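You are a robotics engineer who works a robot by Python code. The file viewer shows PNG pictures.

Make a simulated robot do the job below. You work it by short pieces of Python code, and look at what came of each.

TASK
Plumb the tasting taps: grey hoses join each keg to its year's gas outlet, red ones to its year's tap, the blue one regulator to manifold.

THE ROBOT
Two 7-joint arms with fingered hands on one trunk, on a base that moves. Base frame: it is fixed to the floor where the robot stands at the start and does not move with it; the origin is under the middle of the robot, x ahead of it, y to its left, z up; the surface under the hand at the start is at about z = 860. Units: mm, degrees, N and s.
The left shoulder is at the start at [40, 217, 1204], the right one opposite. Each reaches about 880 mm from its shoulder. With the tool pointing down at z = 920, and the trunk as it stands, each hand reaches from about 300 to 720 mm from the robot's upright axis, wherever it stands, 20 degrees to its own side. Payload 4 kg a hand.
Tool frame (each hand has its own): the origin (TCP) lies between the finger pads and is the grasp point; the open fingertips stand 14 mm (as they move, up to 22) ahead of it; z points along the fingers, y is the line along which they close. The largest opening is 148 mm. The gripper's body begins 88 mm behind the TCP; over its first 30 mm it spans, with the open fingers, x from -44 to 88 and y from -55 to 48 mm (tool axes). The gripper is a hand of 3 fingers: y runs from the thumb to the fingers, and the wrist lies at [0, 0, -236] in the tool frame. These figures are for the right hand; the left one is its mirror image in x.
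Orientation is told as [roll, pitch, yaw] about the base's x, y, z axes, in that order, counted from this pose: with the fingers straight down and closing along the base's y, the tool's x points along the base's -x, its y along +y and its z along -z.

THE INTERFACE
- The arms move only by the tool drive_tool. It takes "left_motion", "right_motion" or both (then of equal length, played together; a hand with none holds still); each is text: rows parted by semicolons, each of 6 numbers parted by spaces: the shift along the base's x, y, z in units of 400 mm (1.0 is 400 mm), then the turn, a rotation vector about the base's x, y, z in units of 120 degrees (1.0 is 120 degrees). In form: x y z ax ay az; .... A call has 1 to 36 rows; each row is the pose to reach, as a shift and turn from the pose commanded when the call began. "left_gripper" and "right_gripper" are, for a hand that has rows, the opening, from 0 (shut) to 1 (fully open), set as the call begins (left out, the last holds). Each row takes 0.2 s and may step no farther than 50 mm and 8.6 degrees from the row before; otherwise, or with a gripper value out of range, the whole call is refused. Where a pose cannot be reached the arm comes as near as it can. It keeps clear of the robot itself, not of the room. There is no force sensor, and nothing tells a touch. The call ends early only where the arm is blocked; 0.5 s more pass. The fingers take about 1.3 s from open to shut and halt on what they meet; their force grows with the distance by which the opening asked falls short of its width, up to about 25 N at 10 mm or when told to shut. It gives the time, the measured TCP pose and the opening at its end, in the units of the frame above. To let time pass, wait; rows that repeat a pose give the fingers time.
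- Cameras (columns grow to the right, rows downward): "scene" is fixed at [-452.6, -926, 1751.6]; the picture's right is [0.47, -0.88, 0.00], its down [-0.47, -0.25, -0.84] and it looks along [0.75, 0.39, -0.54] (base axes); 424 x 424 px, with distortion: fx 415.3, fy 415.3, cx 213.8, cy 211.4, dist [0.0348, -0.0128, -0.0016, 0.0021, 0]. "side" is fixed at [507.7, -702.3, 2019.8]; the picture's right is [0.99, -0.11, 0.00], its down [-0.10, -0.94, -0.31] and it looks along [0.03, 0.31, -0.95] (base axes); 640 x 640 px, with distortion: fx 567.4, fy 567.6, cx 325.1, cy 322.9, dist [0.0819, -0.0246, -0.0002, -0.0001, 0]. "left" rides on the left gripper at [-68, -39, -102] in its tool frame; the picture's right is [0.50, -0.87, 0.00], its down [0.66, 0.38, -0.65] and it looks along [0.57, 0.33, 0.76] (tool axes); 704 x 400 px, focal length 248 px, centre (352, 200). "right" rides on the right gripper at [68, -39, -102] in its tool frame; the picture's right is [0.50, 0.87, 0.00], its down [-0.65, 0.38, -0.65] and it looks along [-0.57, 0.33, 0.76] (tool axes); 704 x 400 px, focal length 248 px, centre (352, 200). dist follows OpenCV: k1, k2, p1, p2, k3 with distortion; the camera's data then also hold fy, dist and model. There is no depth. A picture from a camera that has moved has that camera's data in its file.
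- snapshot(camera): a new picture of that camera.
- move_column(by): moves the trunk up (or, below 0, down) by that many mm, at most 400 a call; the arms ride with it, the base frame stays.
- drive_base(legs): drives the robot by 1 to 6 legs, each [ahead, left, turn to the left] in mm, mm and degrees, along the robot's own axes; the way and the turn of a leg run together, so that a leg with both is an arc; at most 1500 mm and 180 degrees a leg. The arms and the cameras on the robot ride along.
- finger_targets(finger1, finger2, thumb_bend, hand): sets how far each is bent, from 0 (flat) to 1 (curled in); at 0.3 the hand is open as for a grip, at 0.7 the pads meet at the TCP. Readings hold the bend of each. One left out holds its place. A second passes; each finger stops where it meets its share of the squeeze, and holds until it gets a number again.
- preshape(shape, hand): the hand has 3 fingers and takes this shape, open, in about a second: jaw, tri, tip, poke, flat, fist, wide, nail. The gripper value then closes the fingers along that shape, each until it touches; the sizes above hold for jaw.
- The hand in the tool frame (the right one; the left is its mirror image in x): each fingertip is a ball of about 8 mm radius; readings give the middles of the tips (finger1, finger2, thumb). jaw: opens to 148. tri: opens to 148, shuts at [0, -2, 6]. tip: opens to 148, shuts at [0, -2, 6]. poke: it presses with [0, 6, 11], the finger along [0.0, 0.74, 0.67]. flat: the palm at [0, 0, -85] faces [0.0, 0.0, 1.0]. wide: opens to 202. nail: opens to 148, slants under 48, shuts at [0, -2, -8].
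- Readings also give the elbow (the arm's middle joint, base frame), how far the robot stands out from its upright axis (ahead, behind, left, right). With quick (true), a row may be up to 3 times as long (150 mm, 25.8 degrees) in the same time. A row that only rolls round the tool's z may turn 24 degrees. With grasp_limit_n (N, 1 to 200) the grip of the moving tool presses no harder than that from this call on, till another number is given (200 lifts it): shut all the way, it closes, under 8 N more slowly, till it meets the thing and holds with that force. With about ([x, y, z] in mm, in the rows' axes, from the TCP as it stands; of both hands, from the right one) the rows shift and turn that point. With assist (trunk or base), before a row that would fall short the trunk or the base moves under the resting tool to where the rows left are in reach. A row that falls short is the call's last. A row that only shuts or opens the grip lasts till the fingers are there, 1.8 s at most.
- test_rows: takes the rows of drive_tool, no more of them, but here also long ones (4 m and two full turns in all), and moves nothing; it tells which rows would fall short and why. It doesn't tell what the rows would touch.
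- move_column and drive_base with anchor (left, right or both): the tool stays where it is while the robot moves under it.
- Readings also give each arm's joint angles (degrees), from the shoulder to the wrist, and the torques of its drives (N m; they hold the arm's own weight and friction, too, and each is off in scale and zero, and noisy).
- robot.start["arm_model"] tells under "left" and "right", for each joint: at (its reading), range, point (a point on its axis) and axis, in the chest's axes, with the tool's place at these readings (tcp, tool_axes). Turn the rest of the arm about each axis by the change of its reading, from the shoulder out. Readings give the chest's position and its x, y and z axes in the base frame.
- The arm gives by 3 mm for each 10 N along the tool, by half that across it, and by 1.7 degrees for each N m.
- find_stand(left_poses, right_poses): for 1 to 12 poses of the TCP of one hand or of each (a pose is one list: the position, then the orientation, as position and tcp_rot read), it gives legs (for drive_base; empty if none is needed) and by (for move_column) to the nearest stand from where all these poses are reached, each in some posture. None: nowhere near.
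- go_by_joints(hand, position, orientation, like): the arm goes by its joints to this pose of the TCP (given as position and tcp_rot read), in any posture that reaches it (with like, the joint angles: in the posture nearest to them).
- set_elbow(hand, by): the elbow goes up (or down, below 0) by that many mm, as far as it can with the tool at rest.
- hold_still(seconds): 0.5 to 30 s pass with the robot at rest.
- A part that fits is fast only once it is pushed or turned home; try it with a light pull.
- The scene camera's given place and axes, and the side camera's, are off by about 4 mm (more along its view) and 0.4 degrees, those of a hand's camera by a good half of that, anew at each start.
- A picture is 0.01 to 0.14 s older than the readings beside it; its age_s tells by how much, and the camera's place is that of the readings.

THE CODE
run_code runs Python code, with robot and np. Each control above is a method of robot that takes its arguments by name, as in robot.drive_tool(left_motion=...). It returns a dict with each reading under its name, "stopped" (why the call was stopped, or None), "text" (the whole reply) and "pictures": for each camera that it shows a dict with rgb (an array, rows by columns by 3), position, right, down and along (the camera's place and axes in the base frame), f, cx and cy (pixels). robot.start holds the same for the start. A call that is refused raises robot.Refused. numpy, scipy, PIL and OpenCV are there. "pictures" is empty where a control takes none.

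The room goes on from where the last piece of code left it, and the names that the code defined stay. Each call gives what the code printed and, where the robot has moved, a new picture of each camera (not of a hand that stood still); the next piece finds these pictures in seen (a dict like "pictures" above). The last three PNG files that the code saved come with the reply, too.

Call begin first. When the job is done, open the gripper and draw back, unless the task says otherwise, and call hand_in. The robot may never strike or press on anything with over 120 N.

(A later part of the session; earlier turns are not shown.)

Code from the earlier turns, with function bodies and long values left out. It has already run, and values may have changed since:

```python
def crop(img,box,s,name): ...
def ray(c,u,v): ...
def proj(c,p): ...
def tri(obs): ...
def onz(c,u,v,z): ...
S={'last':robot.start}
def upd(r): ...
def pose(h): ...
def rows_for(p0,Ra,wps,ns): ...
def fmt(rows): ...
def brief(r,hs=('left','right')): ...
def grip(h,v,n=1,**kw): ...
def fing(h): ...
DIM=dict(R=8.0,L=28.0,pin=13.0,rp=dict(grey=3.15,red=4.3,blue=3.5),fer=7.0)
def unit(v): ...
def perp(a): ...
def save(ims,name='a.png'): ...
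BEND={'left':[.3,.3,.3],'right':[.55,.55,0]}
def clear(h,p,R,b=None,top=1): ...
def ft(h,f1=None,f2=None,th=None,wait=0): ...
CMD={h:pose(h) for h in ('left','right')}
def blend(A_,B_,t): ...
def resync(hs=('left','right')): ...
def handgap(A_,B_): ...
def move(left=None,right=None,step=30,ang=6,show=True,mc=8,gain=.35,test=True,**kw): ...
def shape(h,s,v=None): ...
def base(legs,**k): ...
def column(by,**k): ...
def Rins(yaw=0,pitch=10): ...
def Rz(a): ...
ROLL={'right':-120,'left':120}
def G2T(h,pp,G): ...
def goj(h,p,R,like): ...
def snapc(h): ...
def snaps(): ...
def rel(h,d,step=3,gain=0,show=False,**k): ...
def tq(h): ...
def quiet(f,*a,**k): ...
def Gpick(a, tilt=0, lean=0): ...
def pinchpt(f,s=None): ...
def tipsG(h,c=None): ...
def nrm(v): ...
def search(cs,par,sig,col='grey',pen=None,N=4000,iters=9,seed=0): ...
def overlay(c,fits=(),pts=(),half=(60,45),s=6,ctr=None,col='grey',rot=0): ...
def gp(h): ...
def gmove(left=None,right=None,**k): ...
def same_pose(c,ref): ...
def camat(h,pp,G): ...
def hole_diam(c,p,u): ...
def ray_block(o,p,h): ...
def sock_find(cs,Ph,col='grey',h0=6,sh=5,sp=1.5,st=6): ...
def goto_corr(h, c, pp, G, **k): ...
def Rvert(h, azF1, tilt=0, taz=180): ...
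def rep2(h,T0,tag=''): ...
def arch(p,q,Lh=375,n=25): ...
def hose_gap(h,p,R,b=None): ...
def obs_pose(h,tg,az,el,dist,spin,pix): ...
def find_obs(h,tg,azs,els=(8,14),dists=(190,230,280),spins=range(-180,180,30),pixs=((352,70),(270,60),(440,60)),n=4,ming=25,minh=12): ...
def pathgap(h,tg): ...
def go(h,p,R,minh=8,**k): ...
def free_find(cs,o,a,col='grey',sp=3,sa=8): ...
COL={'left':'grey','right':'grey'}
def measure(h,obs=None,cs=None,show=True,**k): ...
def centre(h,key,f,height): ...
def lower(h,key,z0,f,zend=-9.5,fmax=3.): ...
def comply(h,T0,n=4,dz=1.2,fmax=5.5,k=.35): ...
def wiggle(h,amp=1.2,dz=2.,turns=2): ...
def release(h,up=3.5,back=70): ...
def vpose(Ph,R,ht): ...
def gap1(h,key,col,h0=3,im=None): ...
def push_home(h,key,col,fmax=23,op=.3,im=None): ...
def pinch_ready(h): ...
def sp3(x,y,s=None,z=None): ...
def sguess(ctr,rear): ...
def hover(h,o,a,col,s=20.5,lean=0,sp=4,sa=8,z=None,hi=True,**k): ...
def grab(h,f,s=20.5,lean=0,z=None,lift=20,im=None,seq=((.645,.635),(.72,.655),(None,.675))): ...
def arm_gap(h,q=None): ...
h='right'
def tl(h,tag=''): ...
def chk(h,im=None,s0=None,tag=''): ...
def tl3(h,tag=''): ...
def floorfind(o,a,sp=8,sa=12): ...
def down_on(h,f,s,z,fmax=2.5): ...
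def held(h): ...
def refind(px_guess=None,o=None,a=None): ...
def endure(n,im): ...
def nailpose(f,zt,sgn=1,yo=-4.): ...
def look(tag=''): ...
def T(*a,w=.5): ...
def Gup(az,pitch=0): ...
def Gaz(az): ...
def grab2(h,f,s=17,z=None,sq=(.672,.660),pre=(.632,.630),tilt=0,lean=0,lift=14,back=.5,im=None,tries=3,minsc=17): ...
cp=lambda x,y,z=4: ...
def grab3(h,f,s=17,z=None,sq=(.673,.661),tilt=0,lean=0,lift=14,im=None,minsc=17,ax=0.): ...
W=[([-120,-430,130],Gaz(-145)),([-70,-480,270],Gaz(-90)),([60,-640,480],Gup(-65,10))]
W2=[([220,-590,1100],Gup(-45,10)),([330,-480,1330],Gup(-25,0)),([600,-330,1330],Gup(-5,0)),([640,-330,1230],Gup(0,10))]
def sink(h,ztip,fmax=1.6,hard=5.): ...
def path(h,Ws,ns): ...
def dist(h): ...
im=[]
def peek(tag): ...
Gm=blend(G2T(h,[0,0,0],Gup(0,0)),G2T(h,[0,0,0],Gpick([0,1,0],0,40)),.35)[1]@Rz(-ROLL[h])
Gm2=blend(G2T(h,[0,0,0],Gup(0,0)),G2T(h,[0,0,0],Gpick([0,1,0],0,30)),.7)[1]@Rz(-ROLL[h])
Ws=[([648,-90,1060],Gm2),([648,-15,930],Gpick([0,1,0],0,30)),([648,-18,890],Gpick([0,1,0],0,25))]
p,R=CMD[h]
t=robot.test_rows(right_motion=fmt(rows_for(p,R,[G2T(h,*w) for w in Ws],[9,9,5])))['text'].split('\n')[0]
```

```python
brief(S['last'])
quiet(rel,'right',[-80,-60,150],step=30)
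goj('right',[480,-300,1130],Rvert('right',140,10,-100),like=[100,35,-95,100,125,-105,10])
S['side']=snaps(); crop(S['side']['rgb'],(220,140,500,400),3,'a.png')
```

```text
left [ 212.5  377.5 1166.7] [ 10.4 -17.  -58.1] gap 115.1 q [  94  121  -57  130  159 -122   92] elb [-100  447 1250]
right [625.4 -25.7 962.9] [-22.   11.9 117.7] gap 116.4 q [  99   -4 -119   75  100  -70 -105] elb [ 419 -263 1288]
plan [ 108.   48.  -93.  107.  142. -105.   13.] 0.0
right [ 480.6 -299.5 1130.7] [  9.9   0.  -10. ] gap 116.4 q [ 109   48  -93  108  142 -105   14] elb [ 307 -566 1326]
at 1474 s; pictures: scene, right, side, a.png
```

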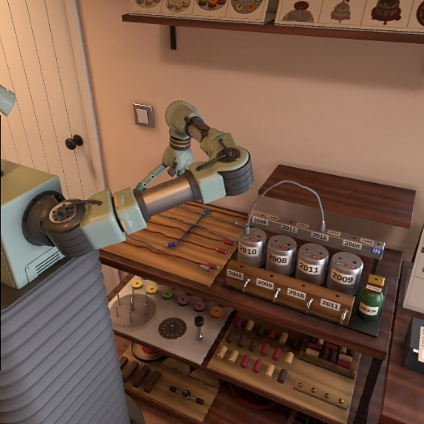

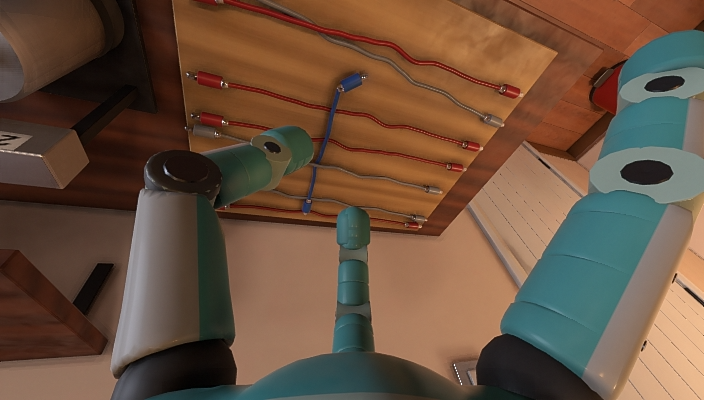

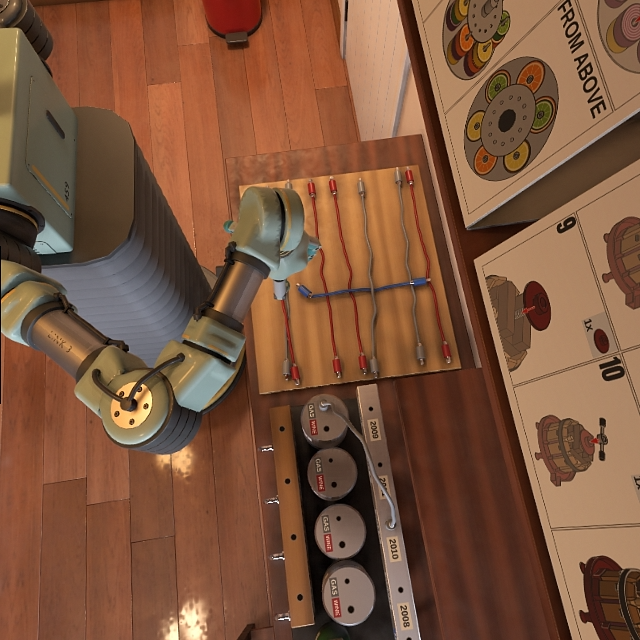

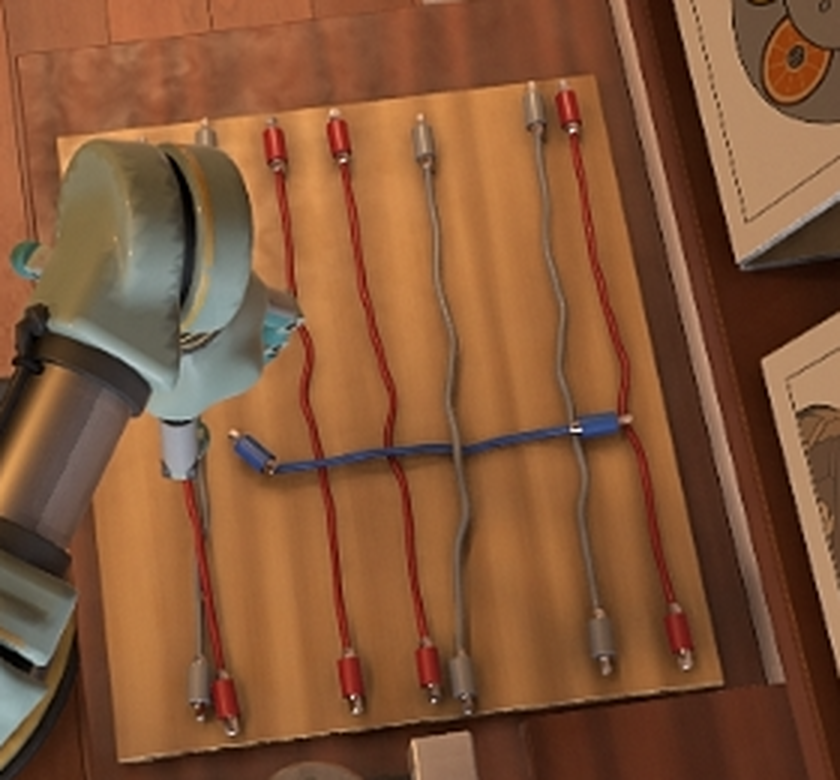

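```python
def Rtri(h,gap,tilt=0,taz=None):
    # the gap between fingers 1 and 2 faces azimuth gap; the wrist leans by tilt toward taz (default: away from the gap)
    return Rvert(h,gap+(60 if h=='right' else -60),tilt,gap+180 if taz is None else taz)
def tpose(P_,R): return np.array(P_,float)-R[:,2]*6,R
o,a=sguess((423,138),(427,165));print(o,a)
base([[31,-45,0.9]]);column(1185-S['last']['chest position'][2])
shape('right','jaw',.45)
go('right',*tpose([520,-395,1030],Rtri('right',30,32)))
pinch_ready('left');ft('left',None,.675,.662);tl('left','free');ft('left',None,.61,.61);print(tipsG('left').round(1))
gmove(left=([520,60,1060],Gpick([0,1,0])),step=35,ang=8)
c,f=hover('left',o,a,'grey',s=18);save(overlay(c,[f],half=(60,45),s=5),'a.png');brief(S['last'])
```

```text
[661.56  13.18 875.7 ] [-0.01  1.    0.  ]
base [49.3, -143.1, 0.3] None
chest [53.9, -142.3, 1185.3] None
free 1489.7 [0.67, 0.66] [[-12.0, -3.3, 0.0], [14.0, -1.5, 0.6]] dist 26.1 wz [1103.7 1102.4]
[[  -0.3 -121.6  -19.8]
 [ -21.1    2.8    0.2]
 [  20.1    3.     0.5]]
left [ 520.6   48.4 1063.8] [   0.2    0.1 -119.9] gap 112.7 q [  95   40  -76  106  148 -134   88] elb [ 388  287 1222]
left hover [661.21   2.44 875.89] [-0.03  1.    0.02] 26.4
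left [660.1 -16.7 910.7] [   0.     0.2 -119.4] gap 112.7 q [  74   16  -64   66  113 -128   60] elb [ 438  153 1101]
right [ 517.3 -397.2 1033.5] [ 31.9   0.  -60. ] gap 65.9 q [102  69 -93 131 103 -78  57] elb [ 248 -689 1214]
at 1498 s; pictures: scene, right, left, side, a.png
```

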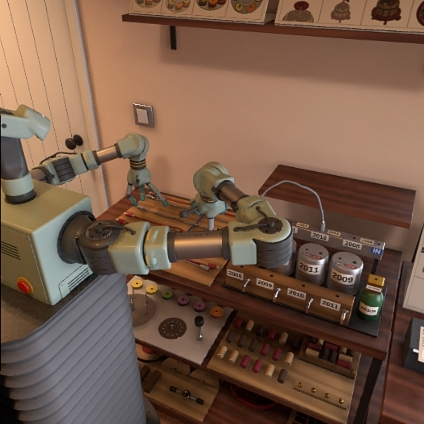

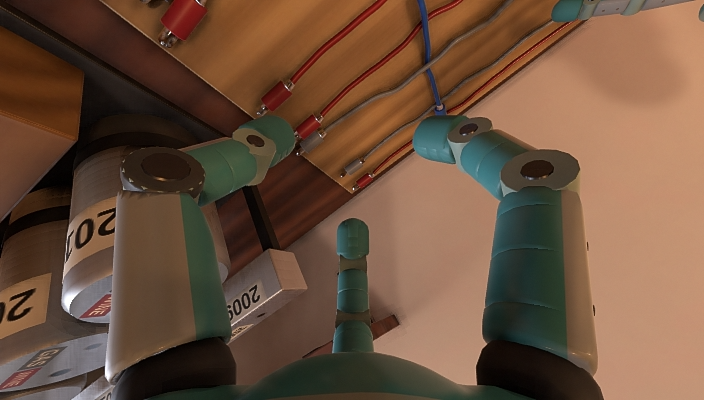

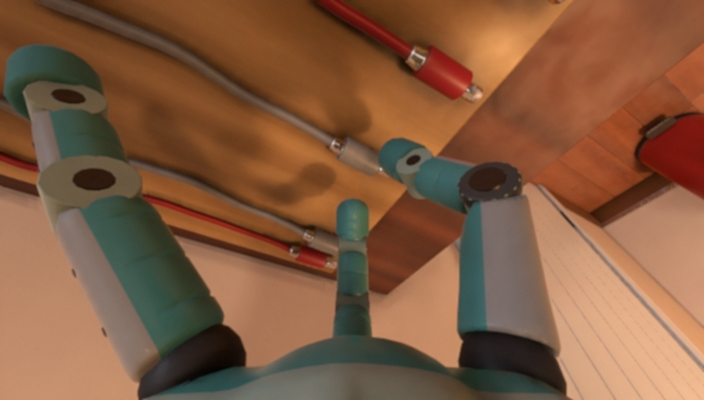

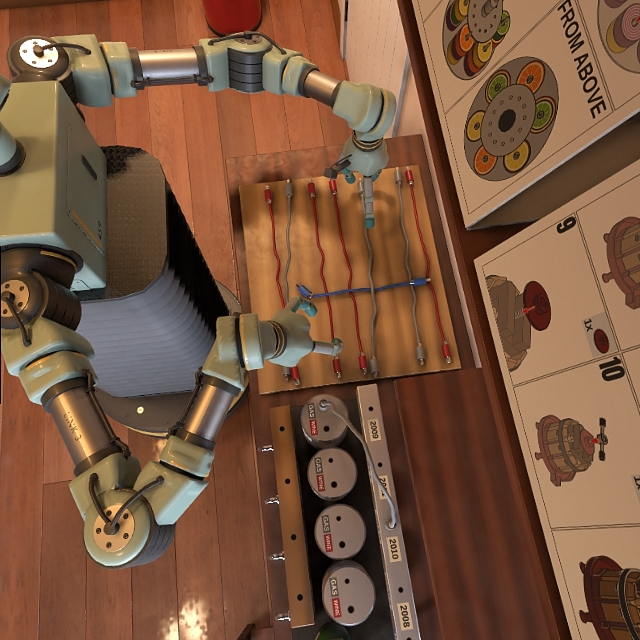

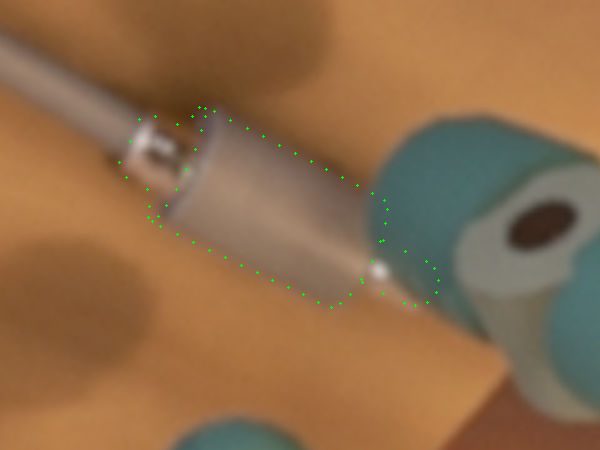

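```python
h='left'
def Gb(G0,G1,t): return blend((np.zeros(3),G0),(np.zeros(3),G1),t)[1]
def liftW(p0,G0,top,az=-30):
    G1=Gup(az,0);top=np.array(top,float);p0=np.array(p0,float)
    return [([p0[0]*.8+top[0]*.2,p0[1]*.8+top[1]*.2,1060],Gb(G0,G1,.4)),([p0[0]*.4+top[0]*.6,p0[1]*.3+top[1]*.7,1220],Gb(G0,G1,.8)),(top-[0,0,75],G1),(top,G1)]
Wl=liftW(pinchpt(f,18),Gpick(f['a']),[615,-340,1385]);NL=[9,9,7,5]
p,R=CMD[h];print(robot.test_rows(left_motion=fmt(rows_for(p,R,[G2T(h,*w) for w in Wl],NL)))['text'].split('\n')[0])
print([round(handgap(G2T(h,*w),CMD['right'])) for w in Wl],[clear(h,*G2T(h,*w)) for w in Wl],round(handgap(G2T(h,*Wl[-1]),tpose([615,-340,1000],Rtri('right',30,32)))))
im=[];g=grab3(h,f,18,sq=(.68,.666),im=im);save(im,'a.png')
```

```text
every row is in reach
[169, 97, 109, 140] [(139.6, 'table', 'f1_2'), (198.0, 'wall', 'f3_2'), (194.4, 'shelf', 'f1_2'), (133.2, 'upper', 'f3_0')] 62
left low [-0.84 19.7  14.63] [-0.06  1.    0.04] 26.1
  sink 6 [880.7 878.1] [ 1.2 -0.9  4.7] [2.1 0.  1.9]
 shut 1506.6 [0.64, 0.68] [[-16.2, -1.9, 2.3], [14.3, -1.3, 2.5]] dist 30.5 wz [878.2 878. ]
 lift left 1508.2 s 16.5 off 0.4 pit 4 yaw -6 sc 25 [[-16.2, -1.9, 2.3], [14.3, -1.3, 2.5]] d 30.5
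at 1508 s; pictures: scene, left, side, a.png
```

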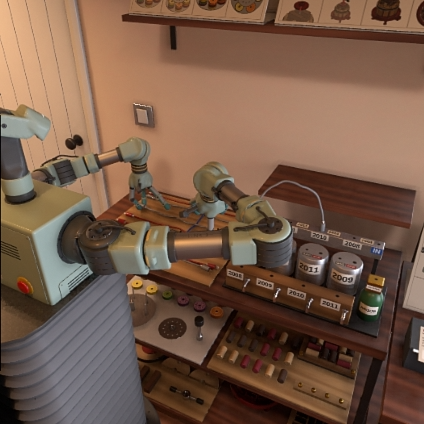

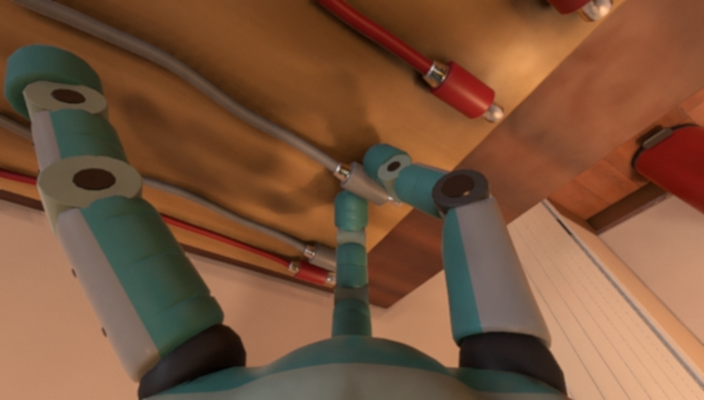

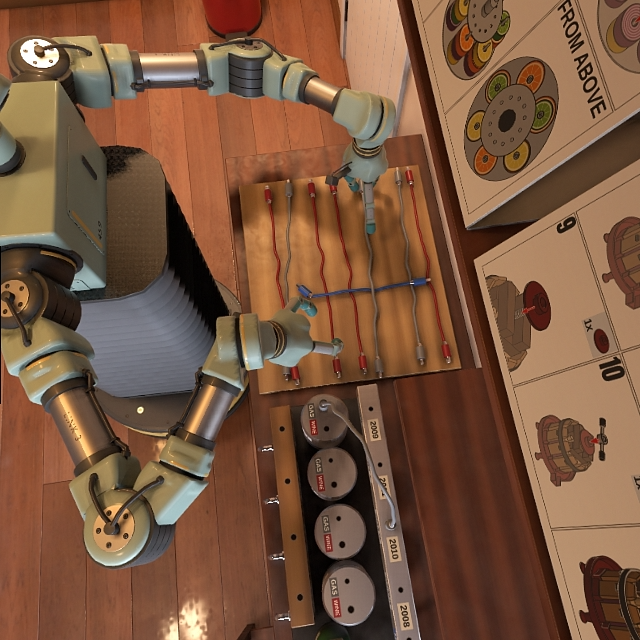

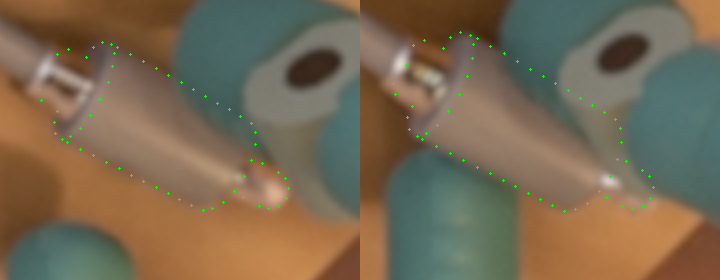

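```python
path('left',Wl,NL);tl('left','top')
cr=snapc('right');S['side']=snaps()
save(overlay(cr,pts=[np.array([615,-340,z]) for z in (940,970,1000,1030)],ctr=(352,190),half=(130,100),s=4),'a.png')
```

```text
top 1515.9 [0.64, 0.68] [[-15.3, -1.4, 1.9], [12.8, -2.1, 2.6]] dist 28.2 wz [1385.2 1384.5]
at 1516 s; pictures: scene, left, side, a.png
```

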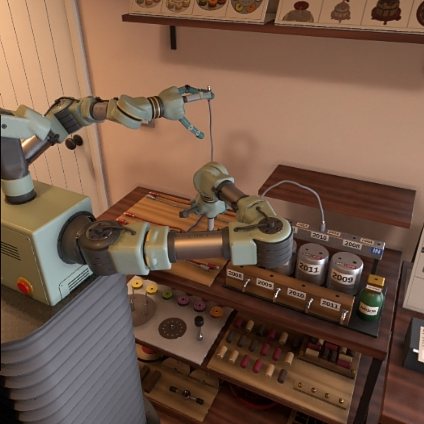

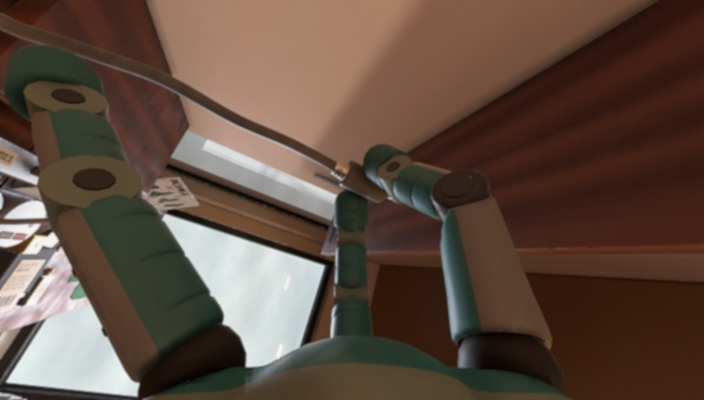

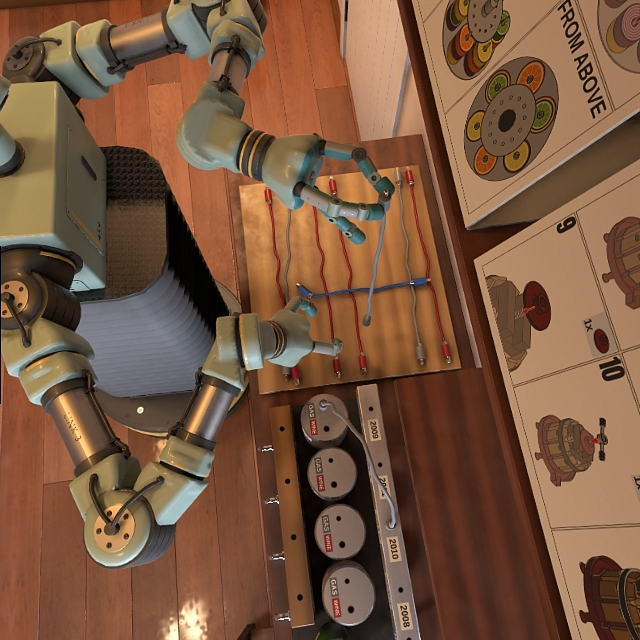

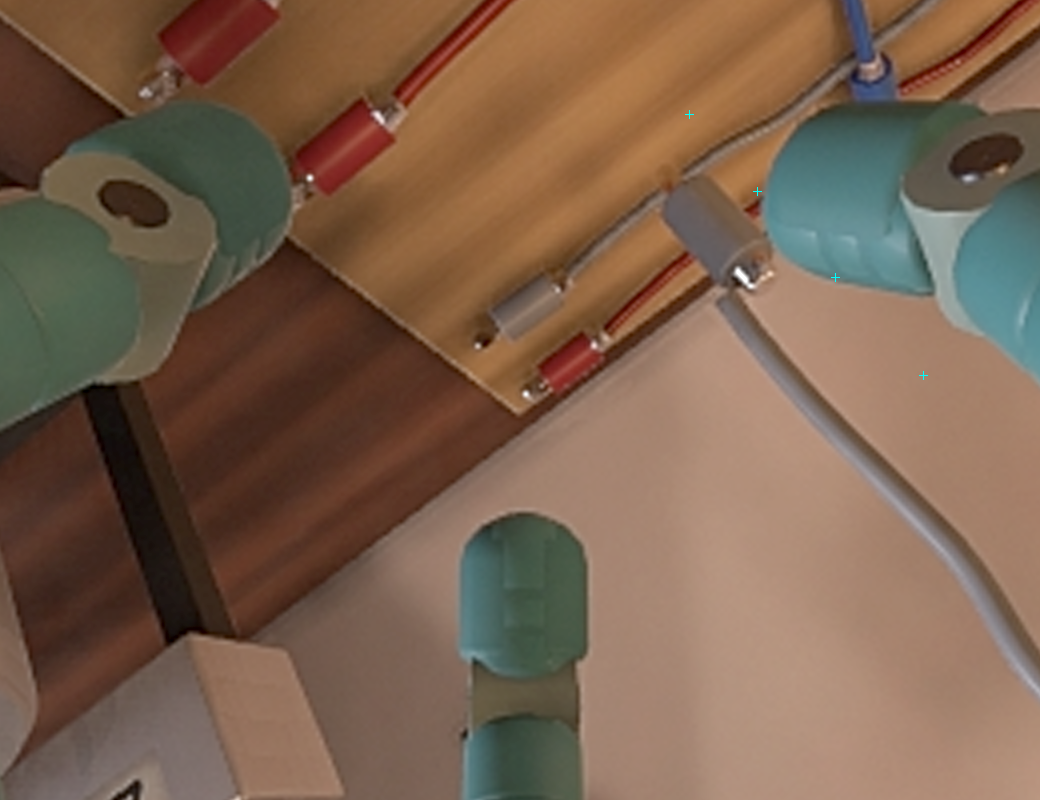

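```python
im=[];cs=[]
for k in range(4):
    cr=snapc('right');cs.append(cr);im.append(overlay(cr,ctr=(400,150),half=(45,45),s=4));upd(robot.hold_still(seconds=.5));print(S['last']['t'])
tl('left');save(im,'a.png')
```

```text
1519.8
1520.3
1520.8
1521.3
 1521.3 [0.64, 0.68] [[-15.3, -1.4, 1.9], [12.8, -2.1, 2.6]] dist 28.2 wz [1385.  1384.3]
at 1521 s; pictures: scene, side, a.png
```

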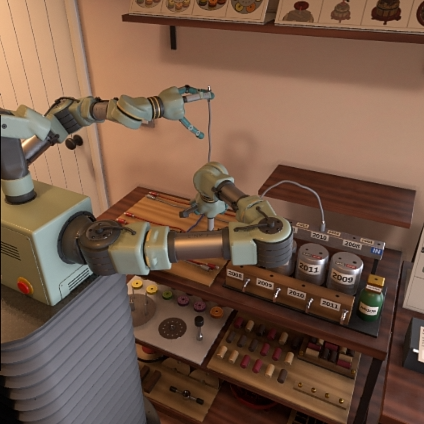

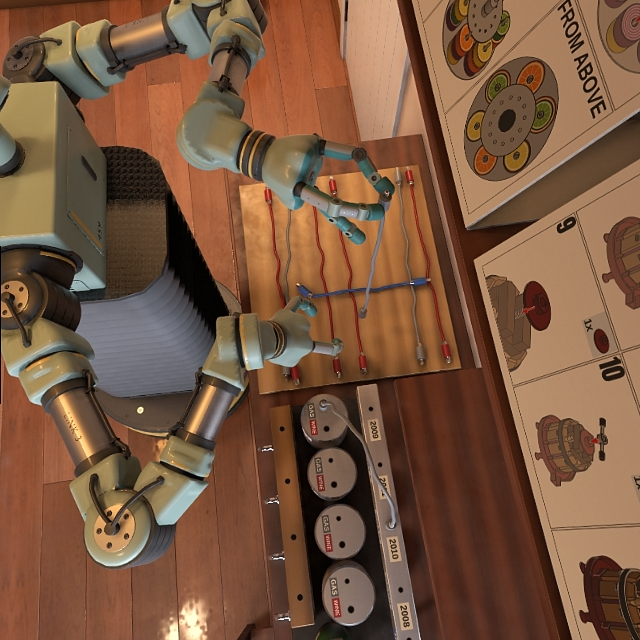

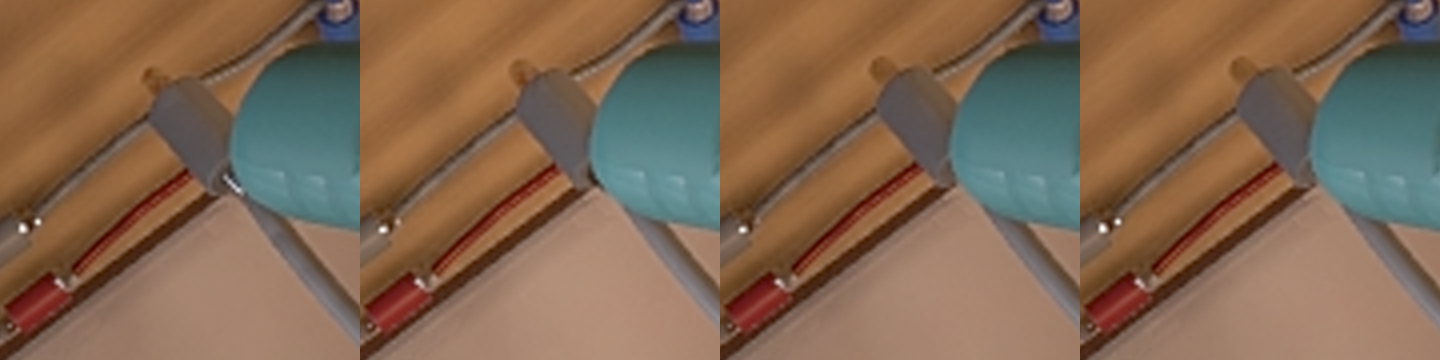

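```python
h='right';COL[h]='grey';cr=snapc(h);s_=snaps()
m=onz(cr,405,136,968);print(m,onz(s_,362,315,968),proj(s_,m))
dn=np.array([0,0,-1.]);f=free_find([cr],m+dn*13,dn,'grey',sp=4,sa=8);print(f['o'],f['a'],f['sc'])
R=Rtri(h,30,32);gd=np.array([np.cos(np.radians(30)),np.sin(np.radians(30)),0])
go(h,*tpose(f['o']+[0,0,22]-gd*35,R),step=15)
c2=snapc(h);f=free_find([cr,c2],f['o'],f['a'],'grey',sp=4,sa=8);print(f['o'],f['a'],f['sc'])
save([overlay(cr,[f],half=(45,45),s=5),overlay(c2,[f],half=(45,45),s=5)],'a.png')
```

```text
[ 610.26 -344.19  968.  ] [ 617.01 -344.56  968.  ] [358.6  315.18]
[ 613.74 -341.72  954.79] [ 0.13  0.01 -0.99] 21.3931329617416
[ 617.64 -342.26  956.32] [ 0.39  0.02 -0.92] 22.492950891241147
at 1524 s; pictures: scene, right, side, a.png
```

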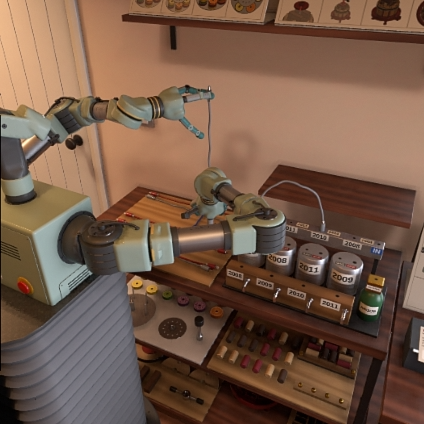

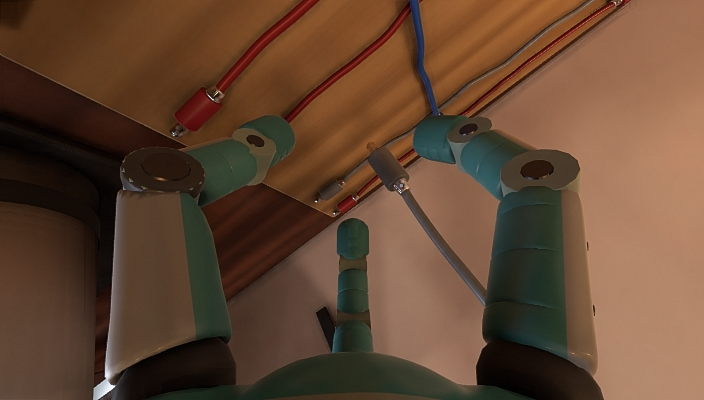

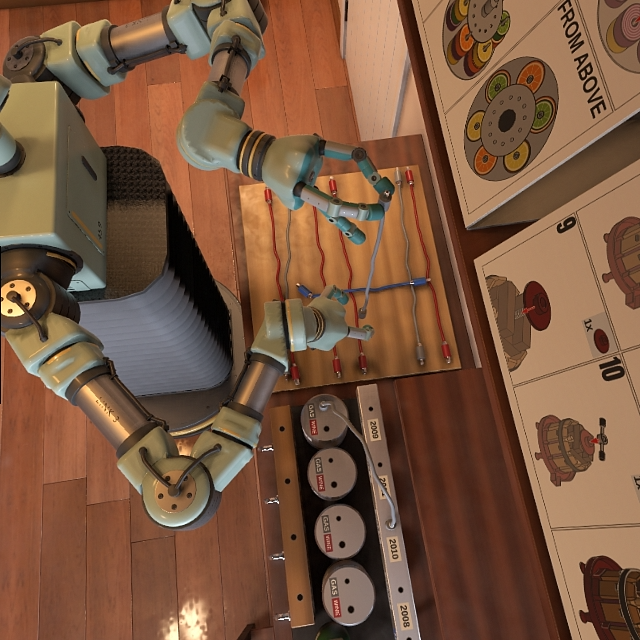

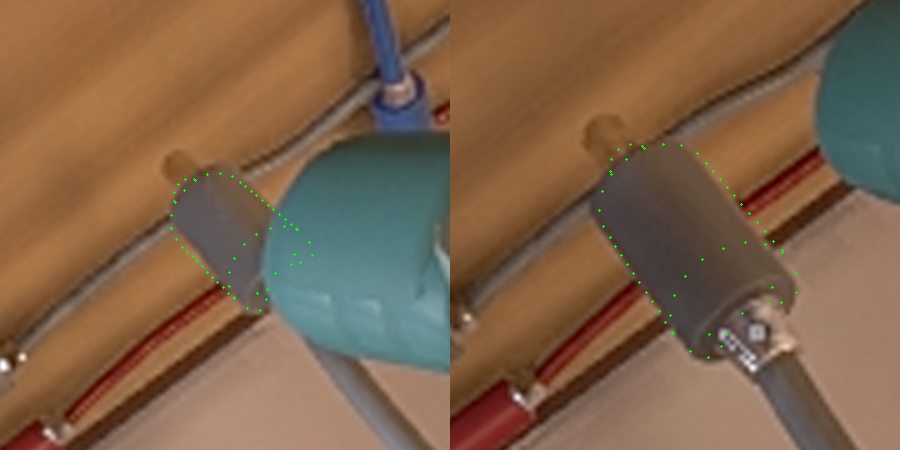

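```python
def air_find(cs,o,col='grey',sp=8,sa=3.5,a=(0,0,-1.)):
    a=unit(a);u,v=perp(a);m=np.array(o,float)-a*13;c=cs[-1];rd=unit(m-c['position']);e1,e2=perp(rd)
    def par(X):
        Aa=nrm(a+np.radians(X[:,3:4])*u+np.radians(X[:,4:5])*v);return m+X[:,0:1]*rd+X[:,1:2]*e1+X[:,2:3]*e2+Aa*13,Aa
    return search(cs,par,[sp*1.5,sp*.6,sp*.6,sa,sa],col,N=6000)
m,e=tri([(c2,388,169),(cr,405,136),(s_,362,315)]);print(m,e)
f=air_find([c2],m+dn*13);print(f['o'],f['a'],f['sc'],f['x'])
f2=air_find([cr,c2],f['o'],sp=4);print(f2['o'],f2['a'],f2['sc'])
save([overlay(c2,[f],half=(45,45),s=5),overlay(cr,[f2],half=(45,45),s=5),overlay(c2,[f2],half=(45,45),s=5)],'a.png')
```

```text
[ 617.29 -343.03  964.94] [1.39 1.25 0.47]
[ 623.56 -342.39  948.82] [-0.05 -0.01 -1.  ] 29.30623153611945 [ 7.55 -0.46 -0.68  0.59  2.67]
[ 614.25 -342.48  955.45] [ 0.   -0.01 -1.  ] 20.991567155085605
at 1524 s; pictures: a.png
```

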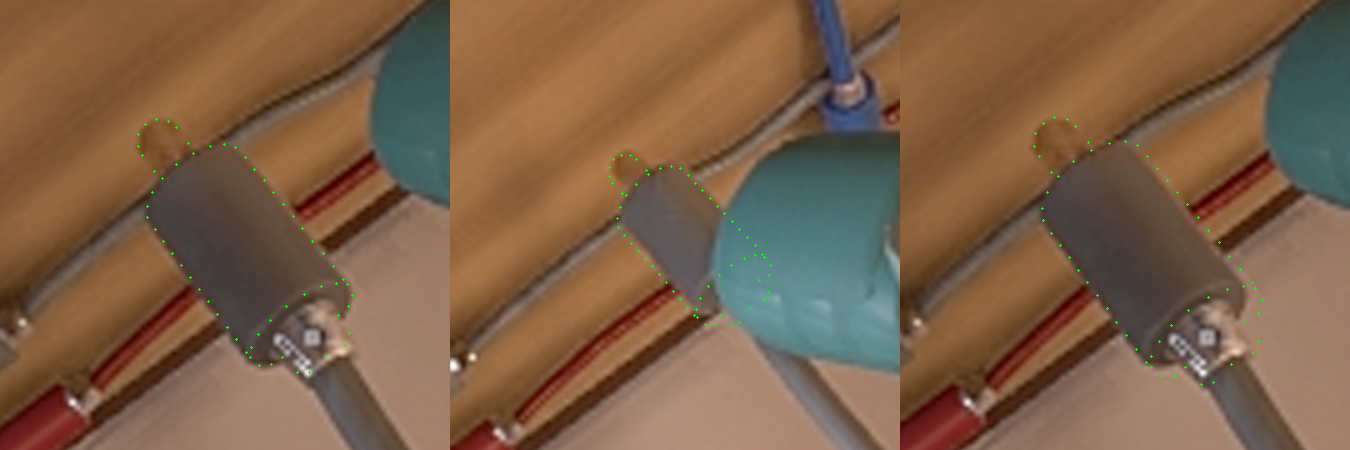

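```python
def tric(h,c=None): return np.array(c['tips'] if c is not None else S['last'][h+'_fingertips']).mean(0)
HT={}
def tri_find(cs,h,s0=17,a0=(0,0,1.),ss=3,sa=10,sl=.8):
    c=cs[-1];m=tric(h,c);a0=unit(a0);u,v=perp(a0);R=c['tR']
    def par(X):
        At=nrm(a0+np.radians(X[:,3:4])*u+np.radians(X[:,4:5])*v);Ot=m+X[:,0:1]*u+X[:,1:2]*v+At*(s0+X[:,2:3]);return c['tp']+Ot@R.T,At@R.T
    f=search([same_pose(x,c) for x in cs],par,[sl,sl,ss,sa,sa],COL[h]);f['s']=s0+f['x'][2];f['ot']=R.T@(f['o']-c['tp']);f['at']=R.T@f['a'];HT[h]=f
    print(h,'tri s %.1f lat %s at %s sc %.0f'%(f['s'],f['x'][:2].round(1),f['at'].round(2),f['sc']),np.round(c['tips']).astype(int).tolist());return f
go(h,*tpose(f['o']+[0,0,17],R),step=8)
c3=snapc(h);f=air_find([c3],f['o'],sp=3);print(f['o'],f['a'],f['sc']);im=[overlay(c3,[f],half=(45,45),s=5)]
d=tpose(f['o']-f['a']*17,R)[0]-c3['tp'];print(d);quiet(rel,h,d,step=5)
grip(h,0.,n=3);BEND[h]=[.66]*3;fing(h)
c4=snapc(h);g=tri_find([c4],h,a0=unit(R.T@dn+[0,0,1.]),sa=14);im.append(overlay(c4,[g],half=(45,45),s=5));save(im,'a.png');tl('left')
```

```text
[ 622.02 -343.04  949.35] [-0.02 -0.01 -1.  ] 28.99874703676776
[-1.11 -0.01  1.94]
right jaw gap 10.5 bend [0.67, 0.68, 0.68] tips [[12.8, 7.1, 4.8], [-12.0, 5.5, 5.0], [-0.1, -8.3, 5.6]]
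right tri s 15.9 lat [-0.7  1.2] at [-0.17 -0.56  0.81] sc 20 [[13, 7, 5], [-12, 6, 5], [0, -8, 6]]
 1528.5 [0.64, 0.68] [[-15.3, -1.4, 1.9], [12.8, -2.1, 2.6]] dist 28.2 wz [1385.1 1384.4]
at 1528 s; pictures: scene, right, side, a.png
```

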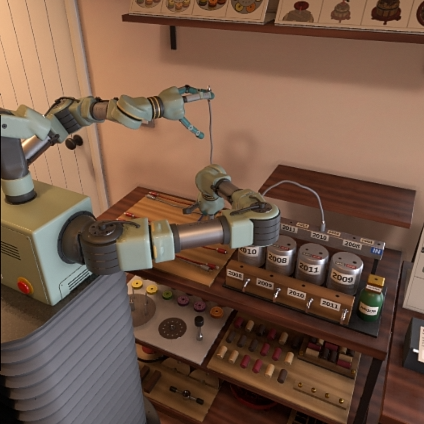

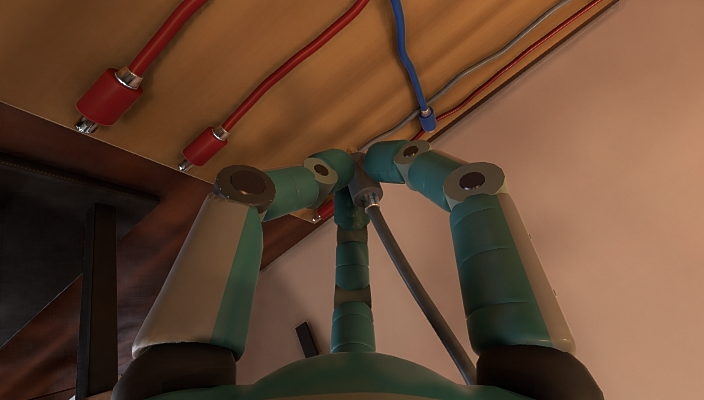

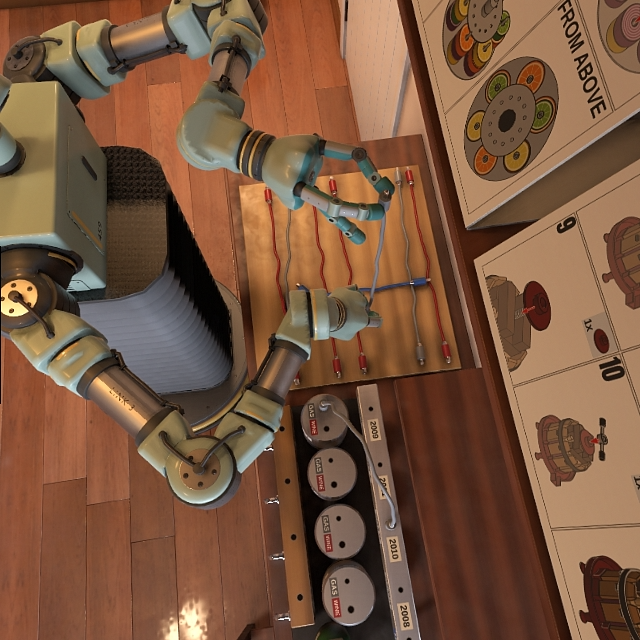

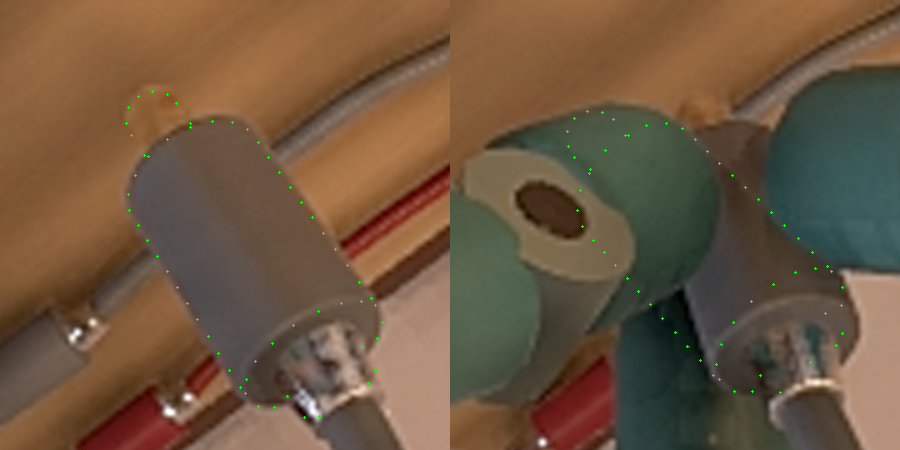

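```python
g=tri_find([c4],h,a0=unit([0,-.2,1.]),sa=14,sl=4,ss=5);print(g['ot'],g['ot']-g['at']*g['s'])
save(overlay(c4,[g],half=(45,45),s=7),'a.png')
```

```text
right tri s 14.8 lat [6.4 4. ] at [-0.43  0.13  0.89] sc 25 [[13, 7, 5], [-12, 6, 5], [0, -8, 6]]
[-10.12   9.59  19.56] [-3.74  7.71  6.39]
at 1528 s; pictures: a.png
```

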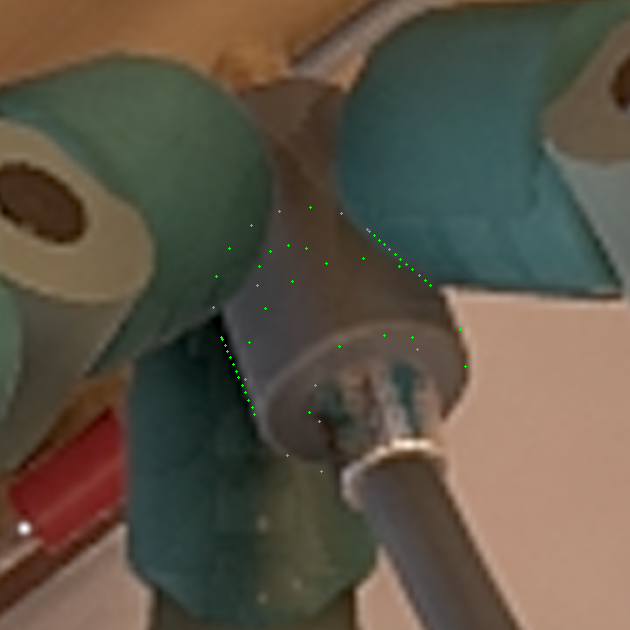

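```python
ctr=proj(c4,g['o']-g['a']*8);x0=int(round(ctr[0]-45));y0=int(round(ctr[1]-45));U=lambda x,y:np.array([x0+(x+.5)/7-.5,y0+(y+.5)/7-.5])
def kp(c,rear,tip,dist):
    o,d=ray(c,*rear);r=o+d*dist;o,e=ray(c,*tip);Lk=DIM['L']+DIM['pin']-3.15;b=e@(r-o);t=b+np.sqrt(max(0,Lk**2-np.sum((r-o)**2)+b*b));T=o+e*t;a=unit(T-r)
    R=c['tR'];return R.T@(r-c['tp']),R.T@a
for d_ in (122,126,130,134):
    r,a=kp(c4,U(368,392),U(255,78),d_);print(d_,r.round(1),a.round(2),'at tip plane',(r+a*(5-r[2])/a[2]).round(1),'s',round(26.7-(5-r[2])/a[2],1))
```

```text
122 [ 2.3  6.5 -7.6] [ 0.   -0.25  0.97] at tip plane [2.3 3.2 5. ] s 13.7
126 [ 0.2  8.  -4.5] [ 0.02 -0.27  0.96] at tip plane [0.4 5.3 5. ] s 16.8
130 [-1.9  9.5 -1.5] [ 0.04 -0.29  0.96] at tip plane [-1.6  7.6  5. ] s 19.9
134 [-4.  11.1  1.6] [ 0.06 -0.31  0.95] at tip plane [-3.8 10.   5. ] s 23.1
at 1528 s; pictures: none, as the robot has not moved
```

```python
ft(h,.57,.57,.57);ft(h,.69,.69,.668);fing(h);tl('left')
c4=snapc(h);g=tri_find([c4],h,a0=unit([0,-.3,1.]),sa=10,sl=1.);save(overlay(c4,[g],ctr=(352,180),half=(45,45),s=7),'a.png')
```

```text
right fingers gap 10.2 bend [0.67, 0.67, 0.66] tips [[12.5, 4.5, 7.2], [-12.4, 4.5, 7.6], [0.2, -16.9, 5.7]]
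 1530.9 [0.64, 0.68] [[-15.8, -1.4, 1.7], [12.8, -2.1, 2.6]] dist 28.6 wz [1384.9 1384.2]
right tri s 13.3 lat [0.9 0.5] at [ 0.05 -0.34  0.94] sc 24 [[12, 4, 7], [-12, 4, 8], [0, -17, 6]]
at 1531 s; pictures: scene, side, a.png
```

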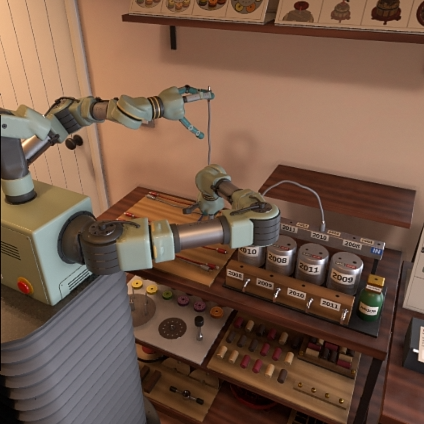

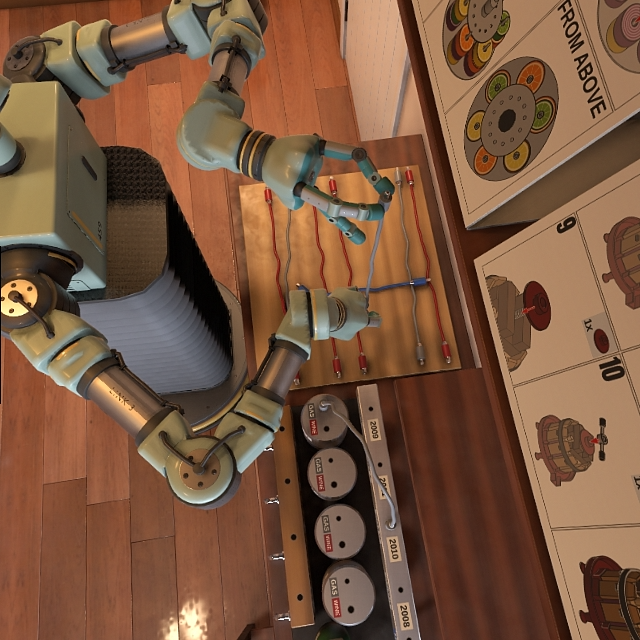

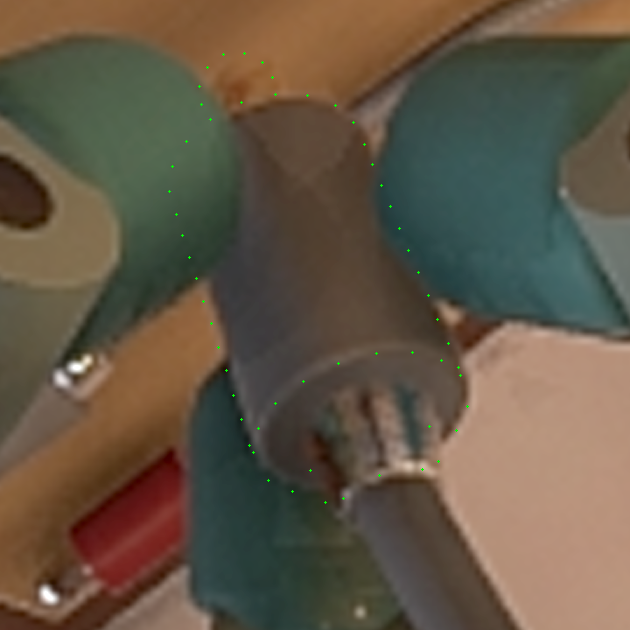

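```python
G1=Gup(-30,0);G0=Gpick([0,1,0])
move(left=G2T('left',[630,-230,1240],Gb(G0,G1,.8)),right=tpose([615,-345,990],Rtri('right',75,15)),step=30,ang=7,show=False)
path('left',[([645,-90,1050],Gb(G0,G1,.35)),([655,-45,915],G0),([655,-45,885],G0)],[8,8,3]);tl('left','down');ft('left',None,.56,.56,wait=.5)
quiet(rel,'left',[0,20,80],step=20);shape('left','jaw',.45)
go('left',*tpose([525,-120,1030],Rtri('left',-30,32)),step=35,ang=8)
c4=snapc('right');g=tri_find([c4],'right',s0=14,a0=HT['right']['at'],sa=8,sl=1.);im=[overlay(c4,[g],ctr=(352,180),half=(45,45),s=5)]
go('right',*tpose([625,-260,1200],Gb(Rtri('right',75,15),Rins(30,0),.6)),step=25,ang=7)
go('right',*tpose([615,-190,1385],Rins(30,0)),step=20,ang=7);brief(S['last'])
c4=snapc('right');g=tri_find([c4],'right',s0=14,a0=HT['right']['at'],sa=8,sl=1.);im.append(overlay(c4,[g],ctr=(352,180),half=(45,45),s=5));save(im,'a.png')
```

```text
down 1539.8 [0.66, 0.68] [[-13.3, -2.3, 0.9], [12.8, -2.1, 2.6]] dist 26.2 wz [882.9 881.4]
right tri s 20.0 lat [-0.3 -2.3] at [-0.05 -0.15  0.99] sc 25 [[20, 3, 8], [-8, 3, 6], [0, -16, 6]]
left [ 519.8 -119.2 1035.7] [  32.2   -0.1 -119.9] gap 66.5 q [  84   26  -72  128  102 -114  104] elb [ 426  214 1163]
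right [ 609.2 -189.9 1386. ] [-90.2  -0.1 120.4] gap 11.6 q [113  41 -77 123  57 -68 -86] elb [ 362 -575 1311]
right tri s 20.0 lat [ 0.3 -2.5] at [-0.03 -0.2   0.98] sc 23 [[20, 3, 8], [-8, 3, 6], [0, -14, 5]]
at 1554 s; pictures: scene, right, left, side, a.png
```

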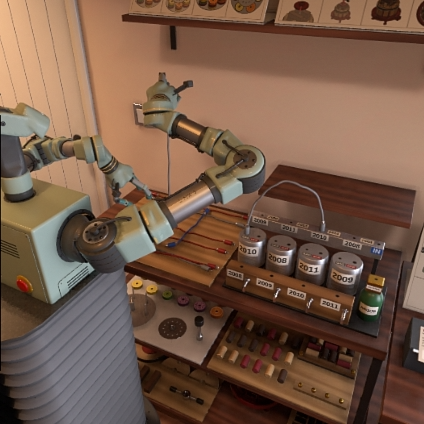

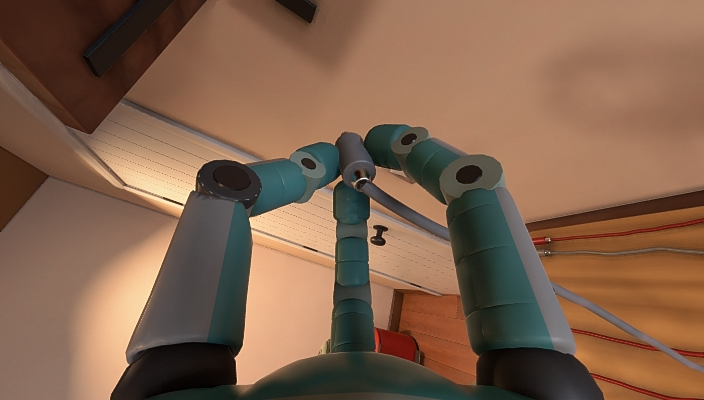

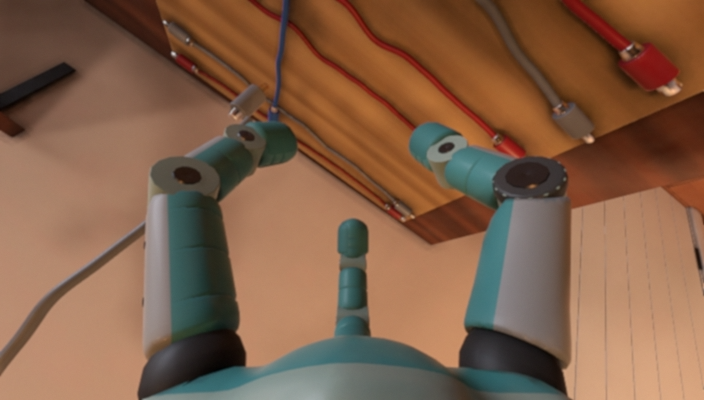

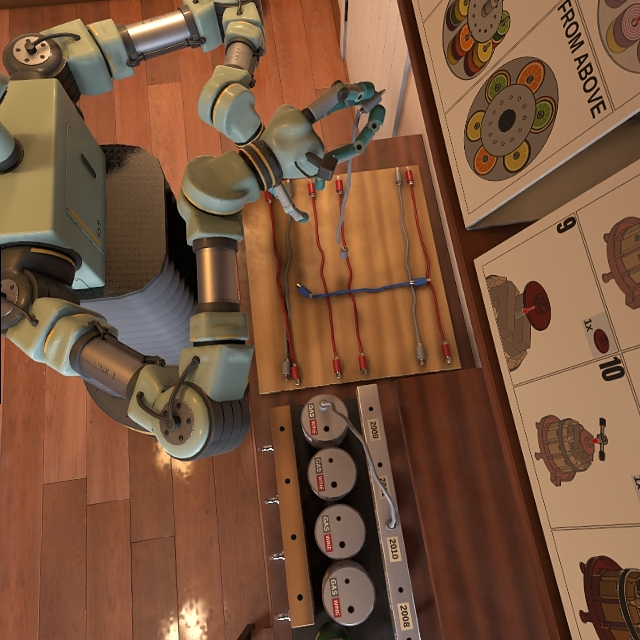

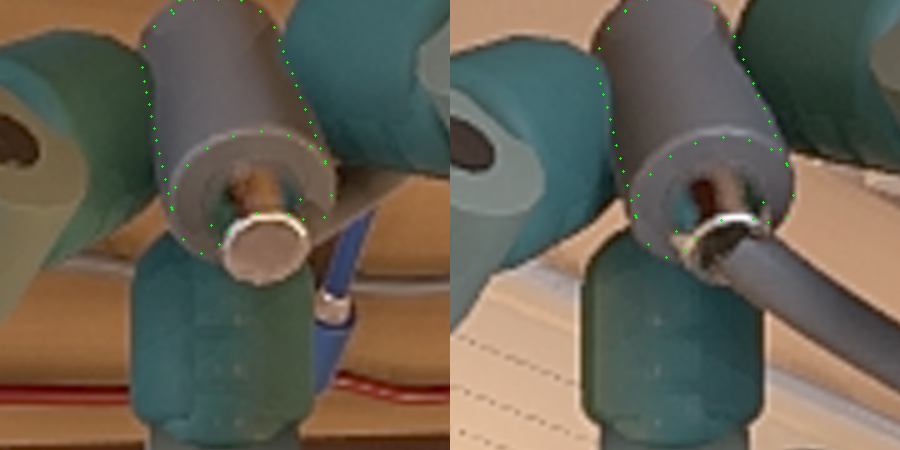

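```python
def tric(h,c=None):
    t=np.array(c['tips'] if c is not None else S['last'][h+'_fingertips']);A=2*(t[1:,:2]-t[0,:2]);b=(t[1:,:2]**2).sum(1)-(t[0,:2]**2).sum()
    return np.r_[np.linalg.solve(A,b),t[:,2].mean()]
h='left';COL[h]='grey';upd(robot.hold_still(seconds=1.5));cl=snapc(h);s_=snaps();crop(s_['rgb'],(320,230,370,280),8,'b.png')
m,e=tri([(cl,247,102),(s_,343,255)]);print(m,e)
f=air_find([cl],m+dn*13,sp=6,sa=8);print(f['o'],f['a'],f['sc']);im=[overlay(cl,[f],half=(45,45),s=5)]
R=Rtri(h,-30,32);gd=np.array([np.cos(np.radians(-30)),np.sin(np.radians(-30)),0])
go(h,*tpose(f['o']+[0,0,22]-gd*30,R),step=15)
c2=snapc(h);f=air_find([c2],f['o'],sp=6,sa=6);print(f['o'],f['a'],f['sc']);im.append(overlay(c2,[f],half=(45,45),s=5));save(im,'a.png')
```

```text
[ 593.4  -219.93  986.83] [1.12 1.12]
[ 575.02 -213.96  970.19] [-0.01 -0.09 -1.  ] 21.611480316832143
[ 568.82 -226.58  968.04] [ 0.11 -0.02 -0.99] 10.903559945651198
at 1564 s; pictures: scene, left, side, b.png, a.png
```

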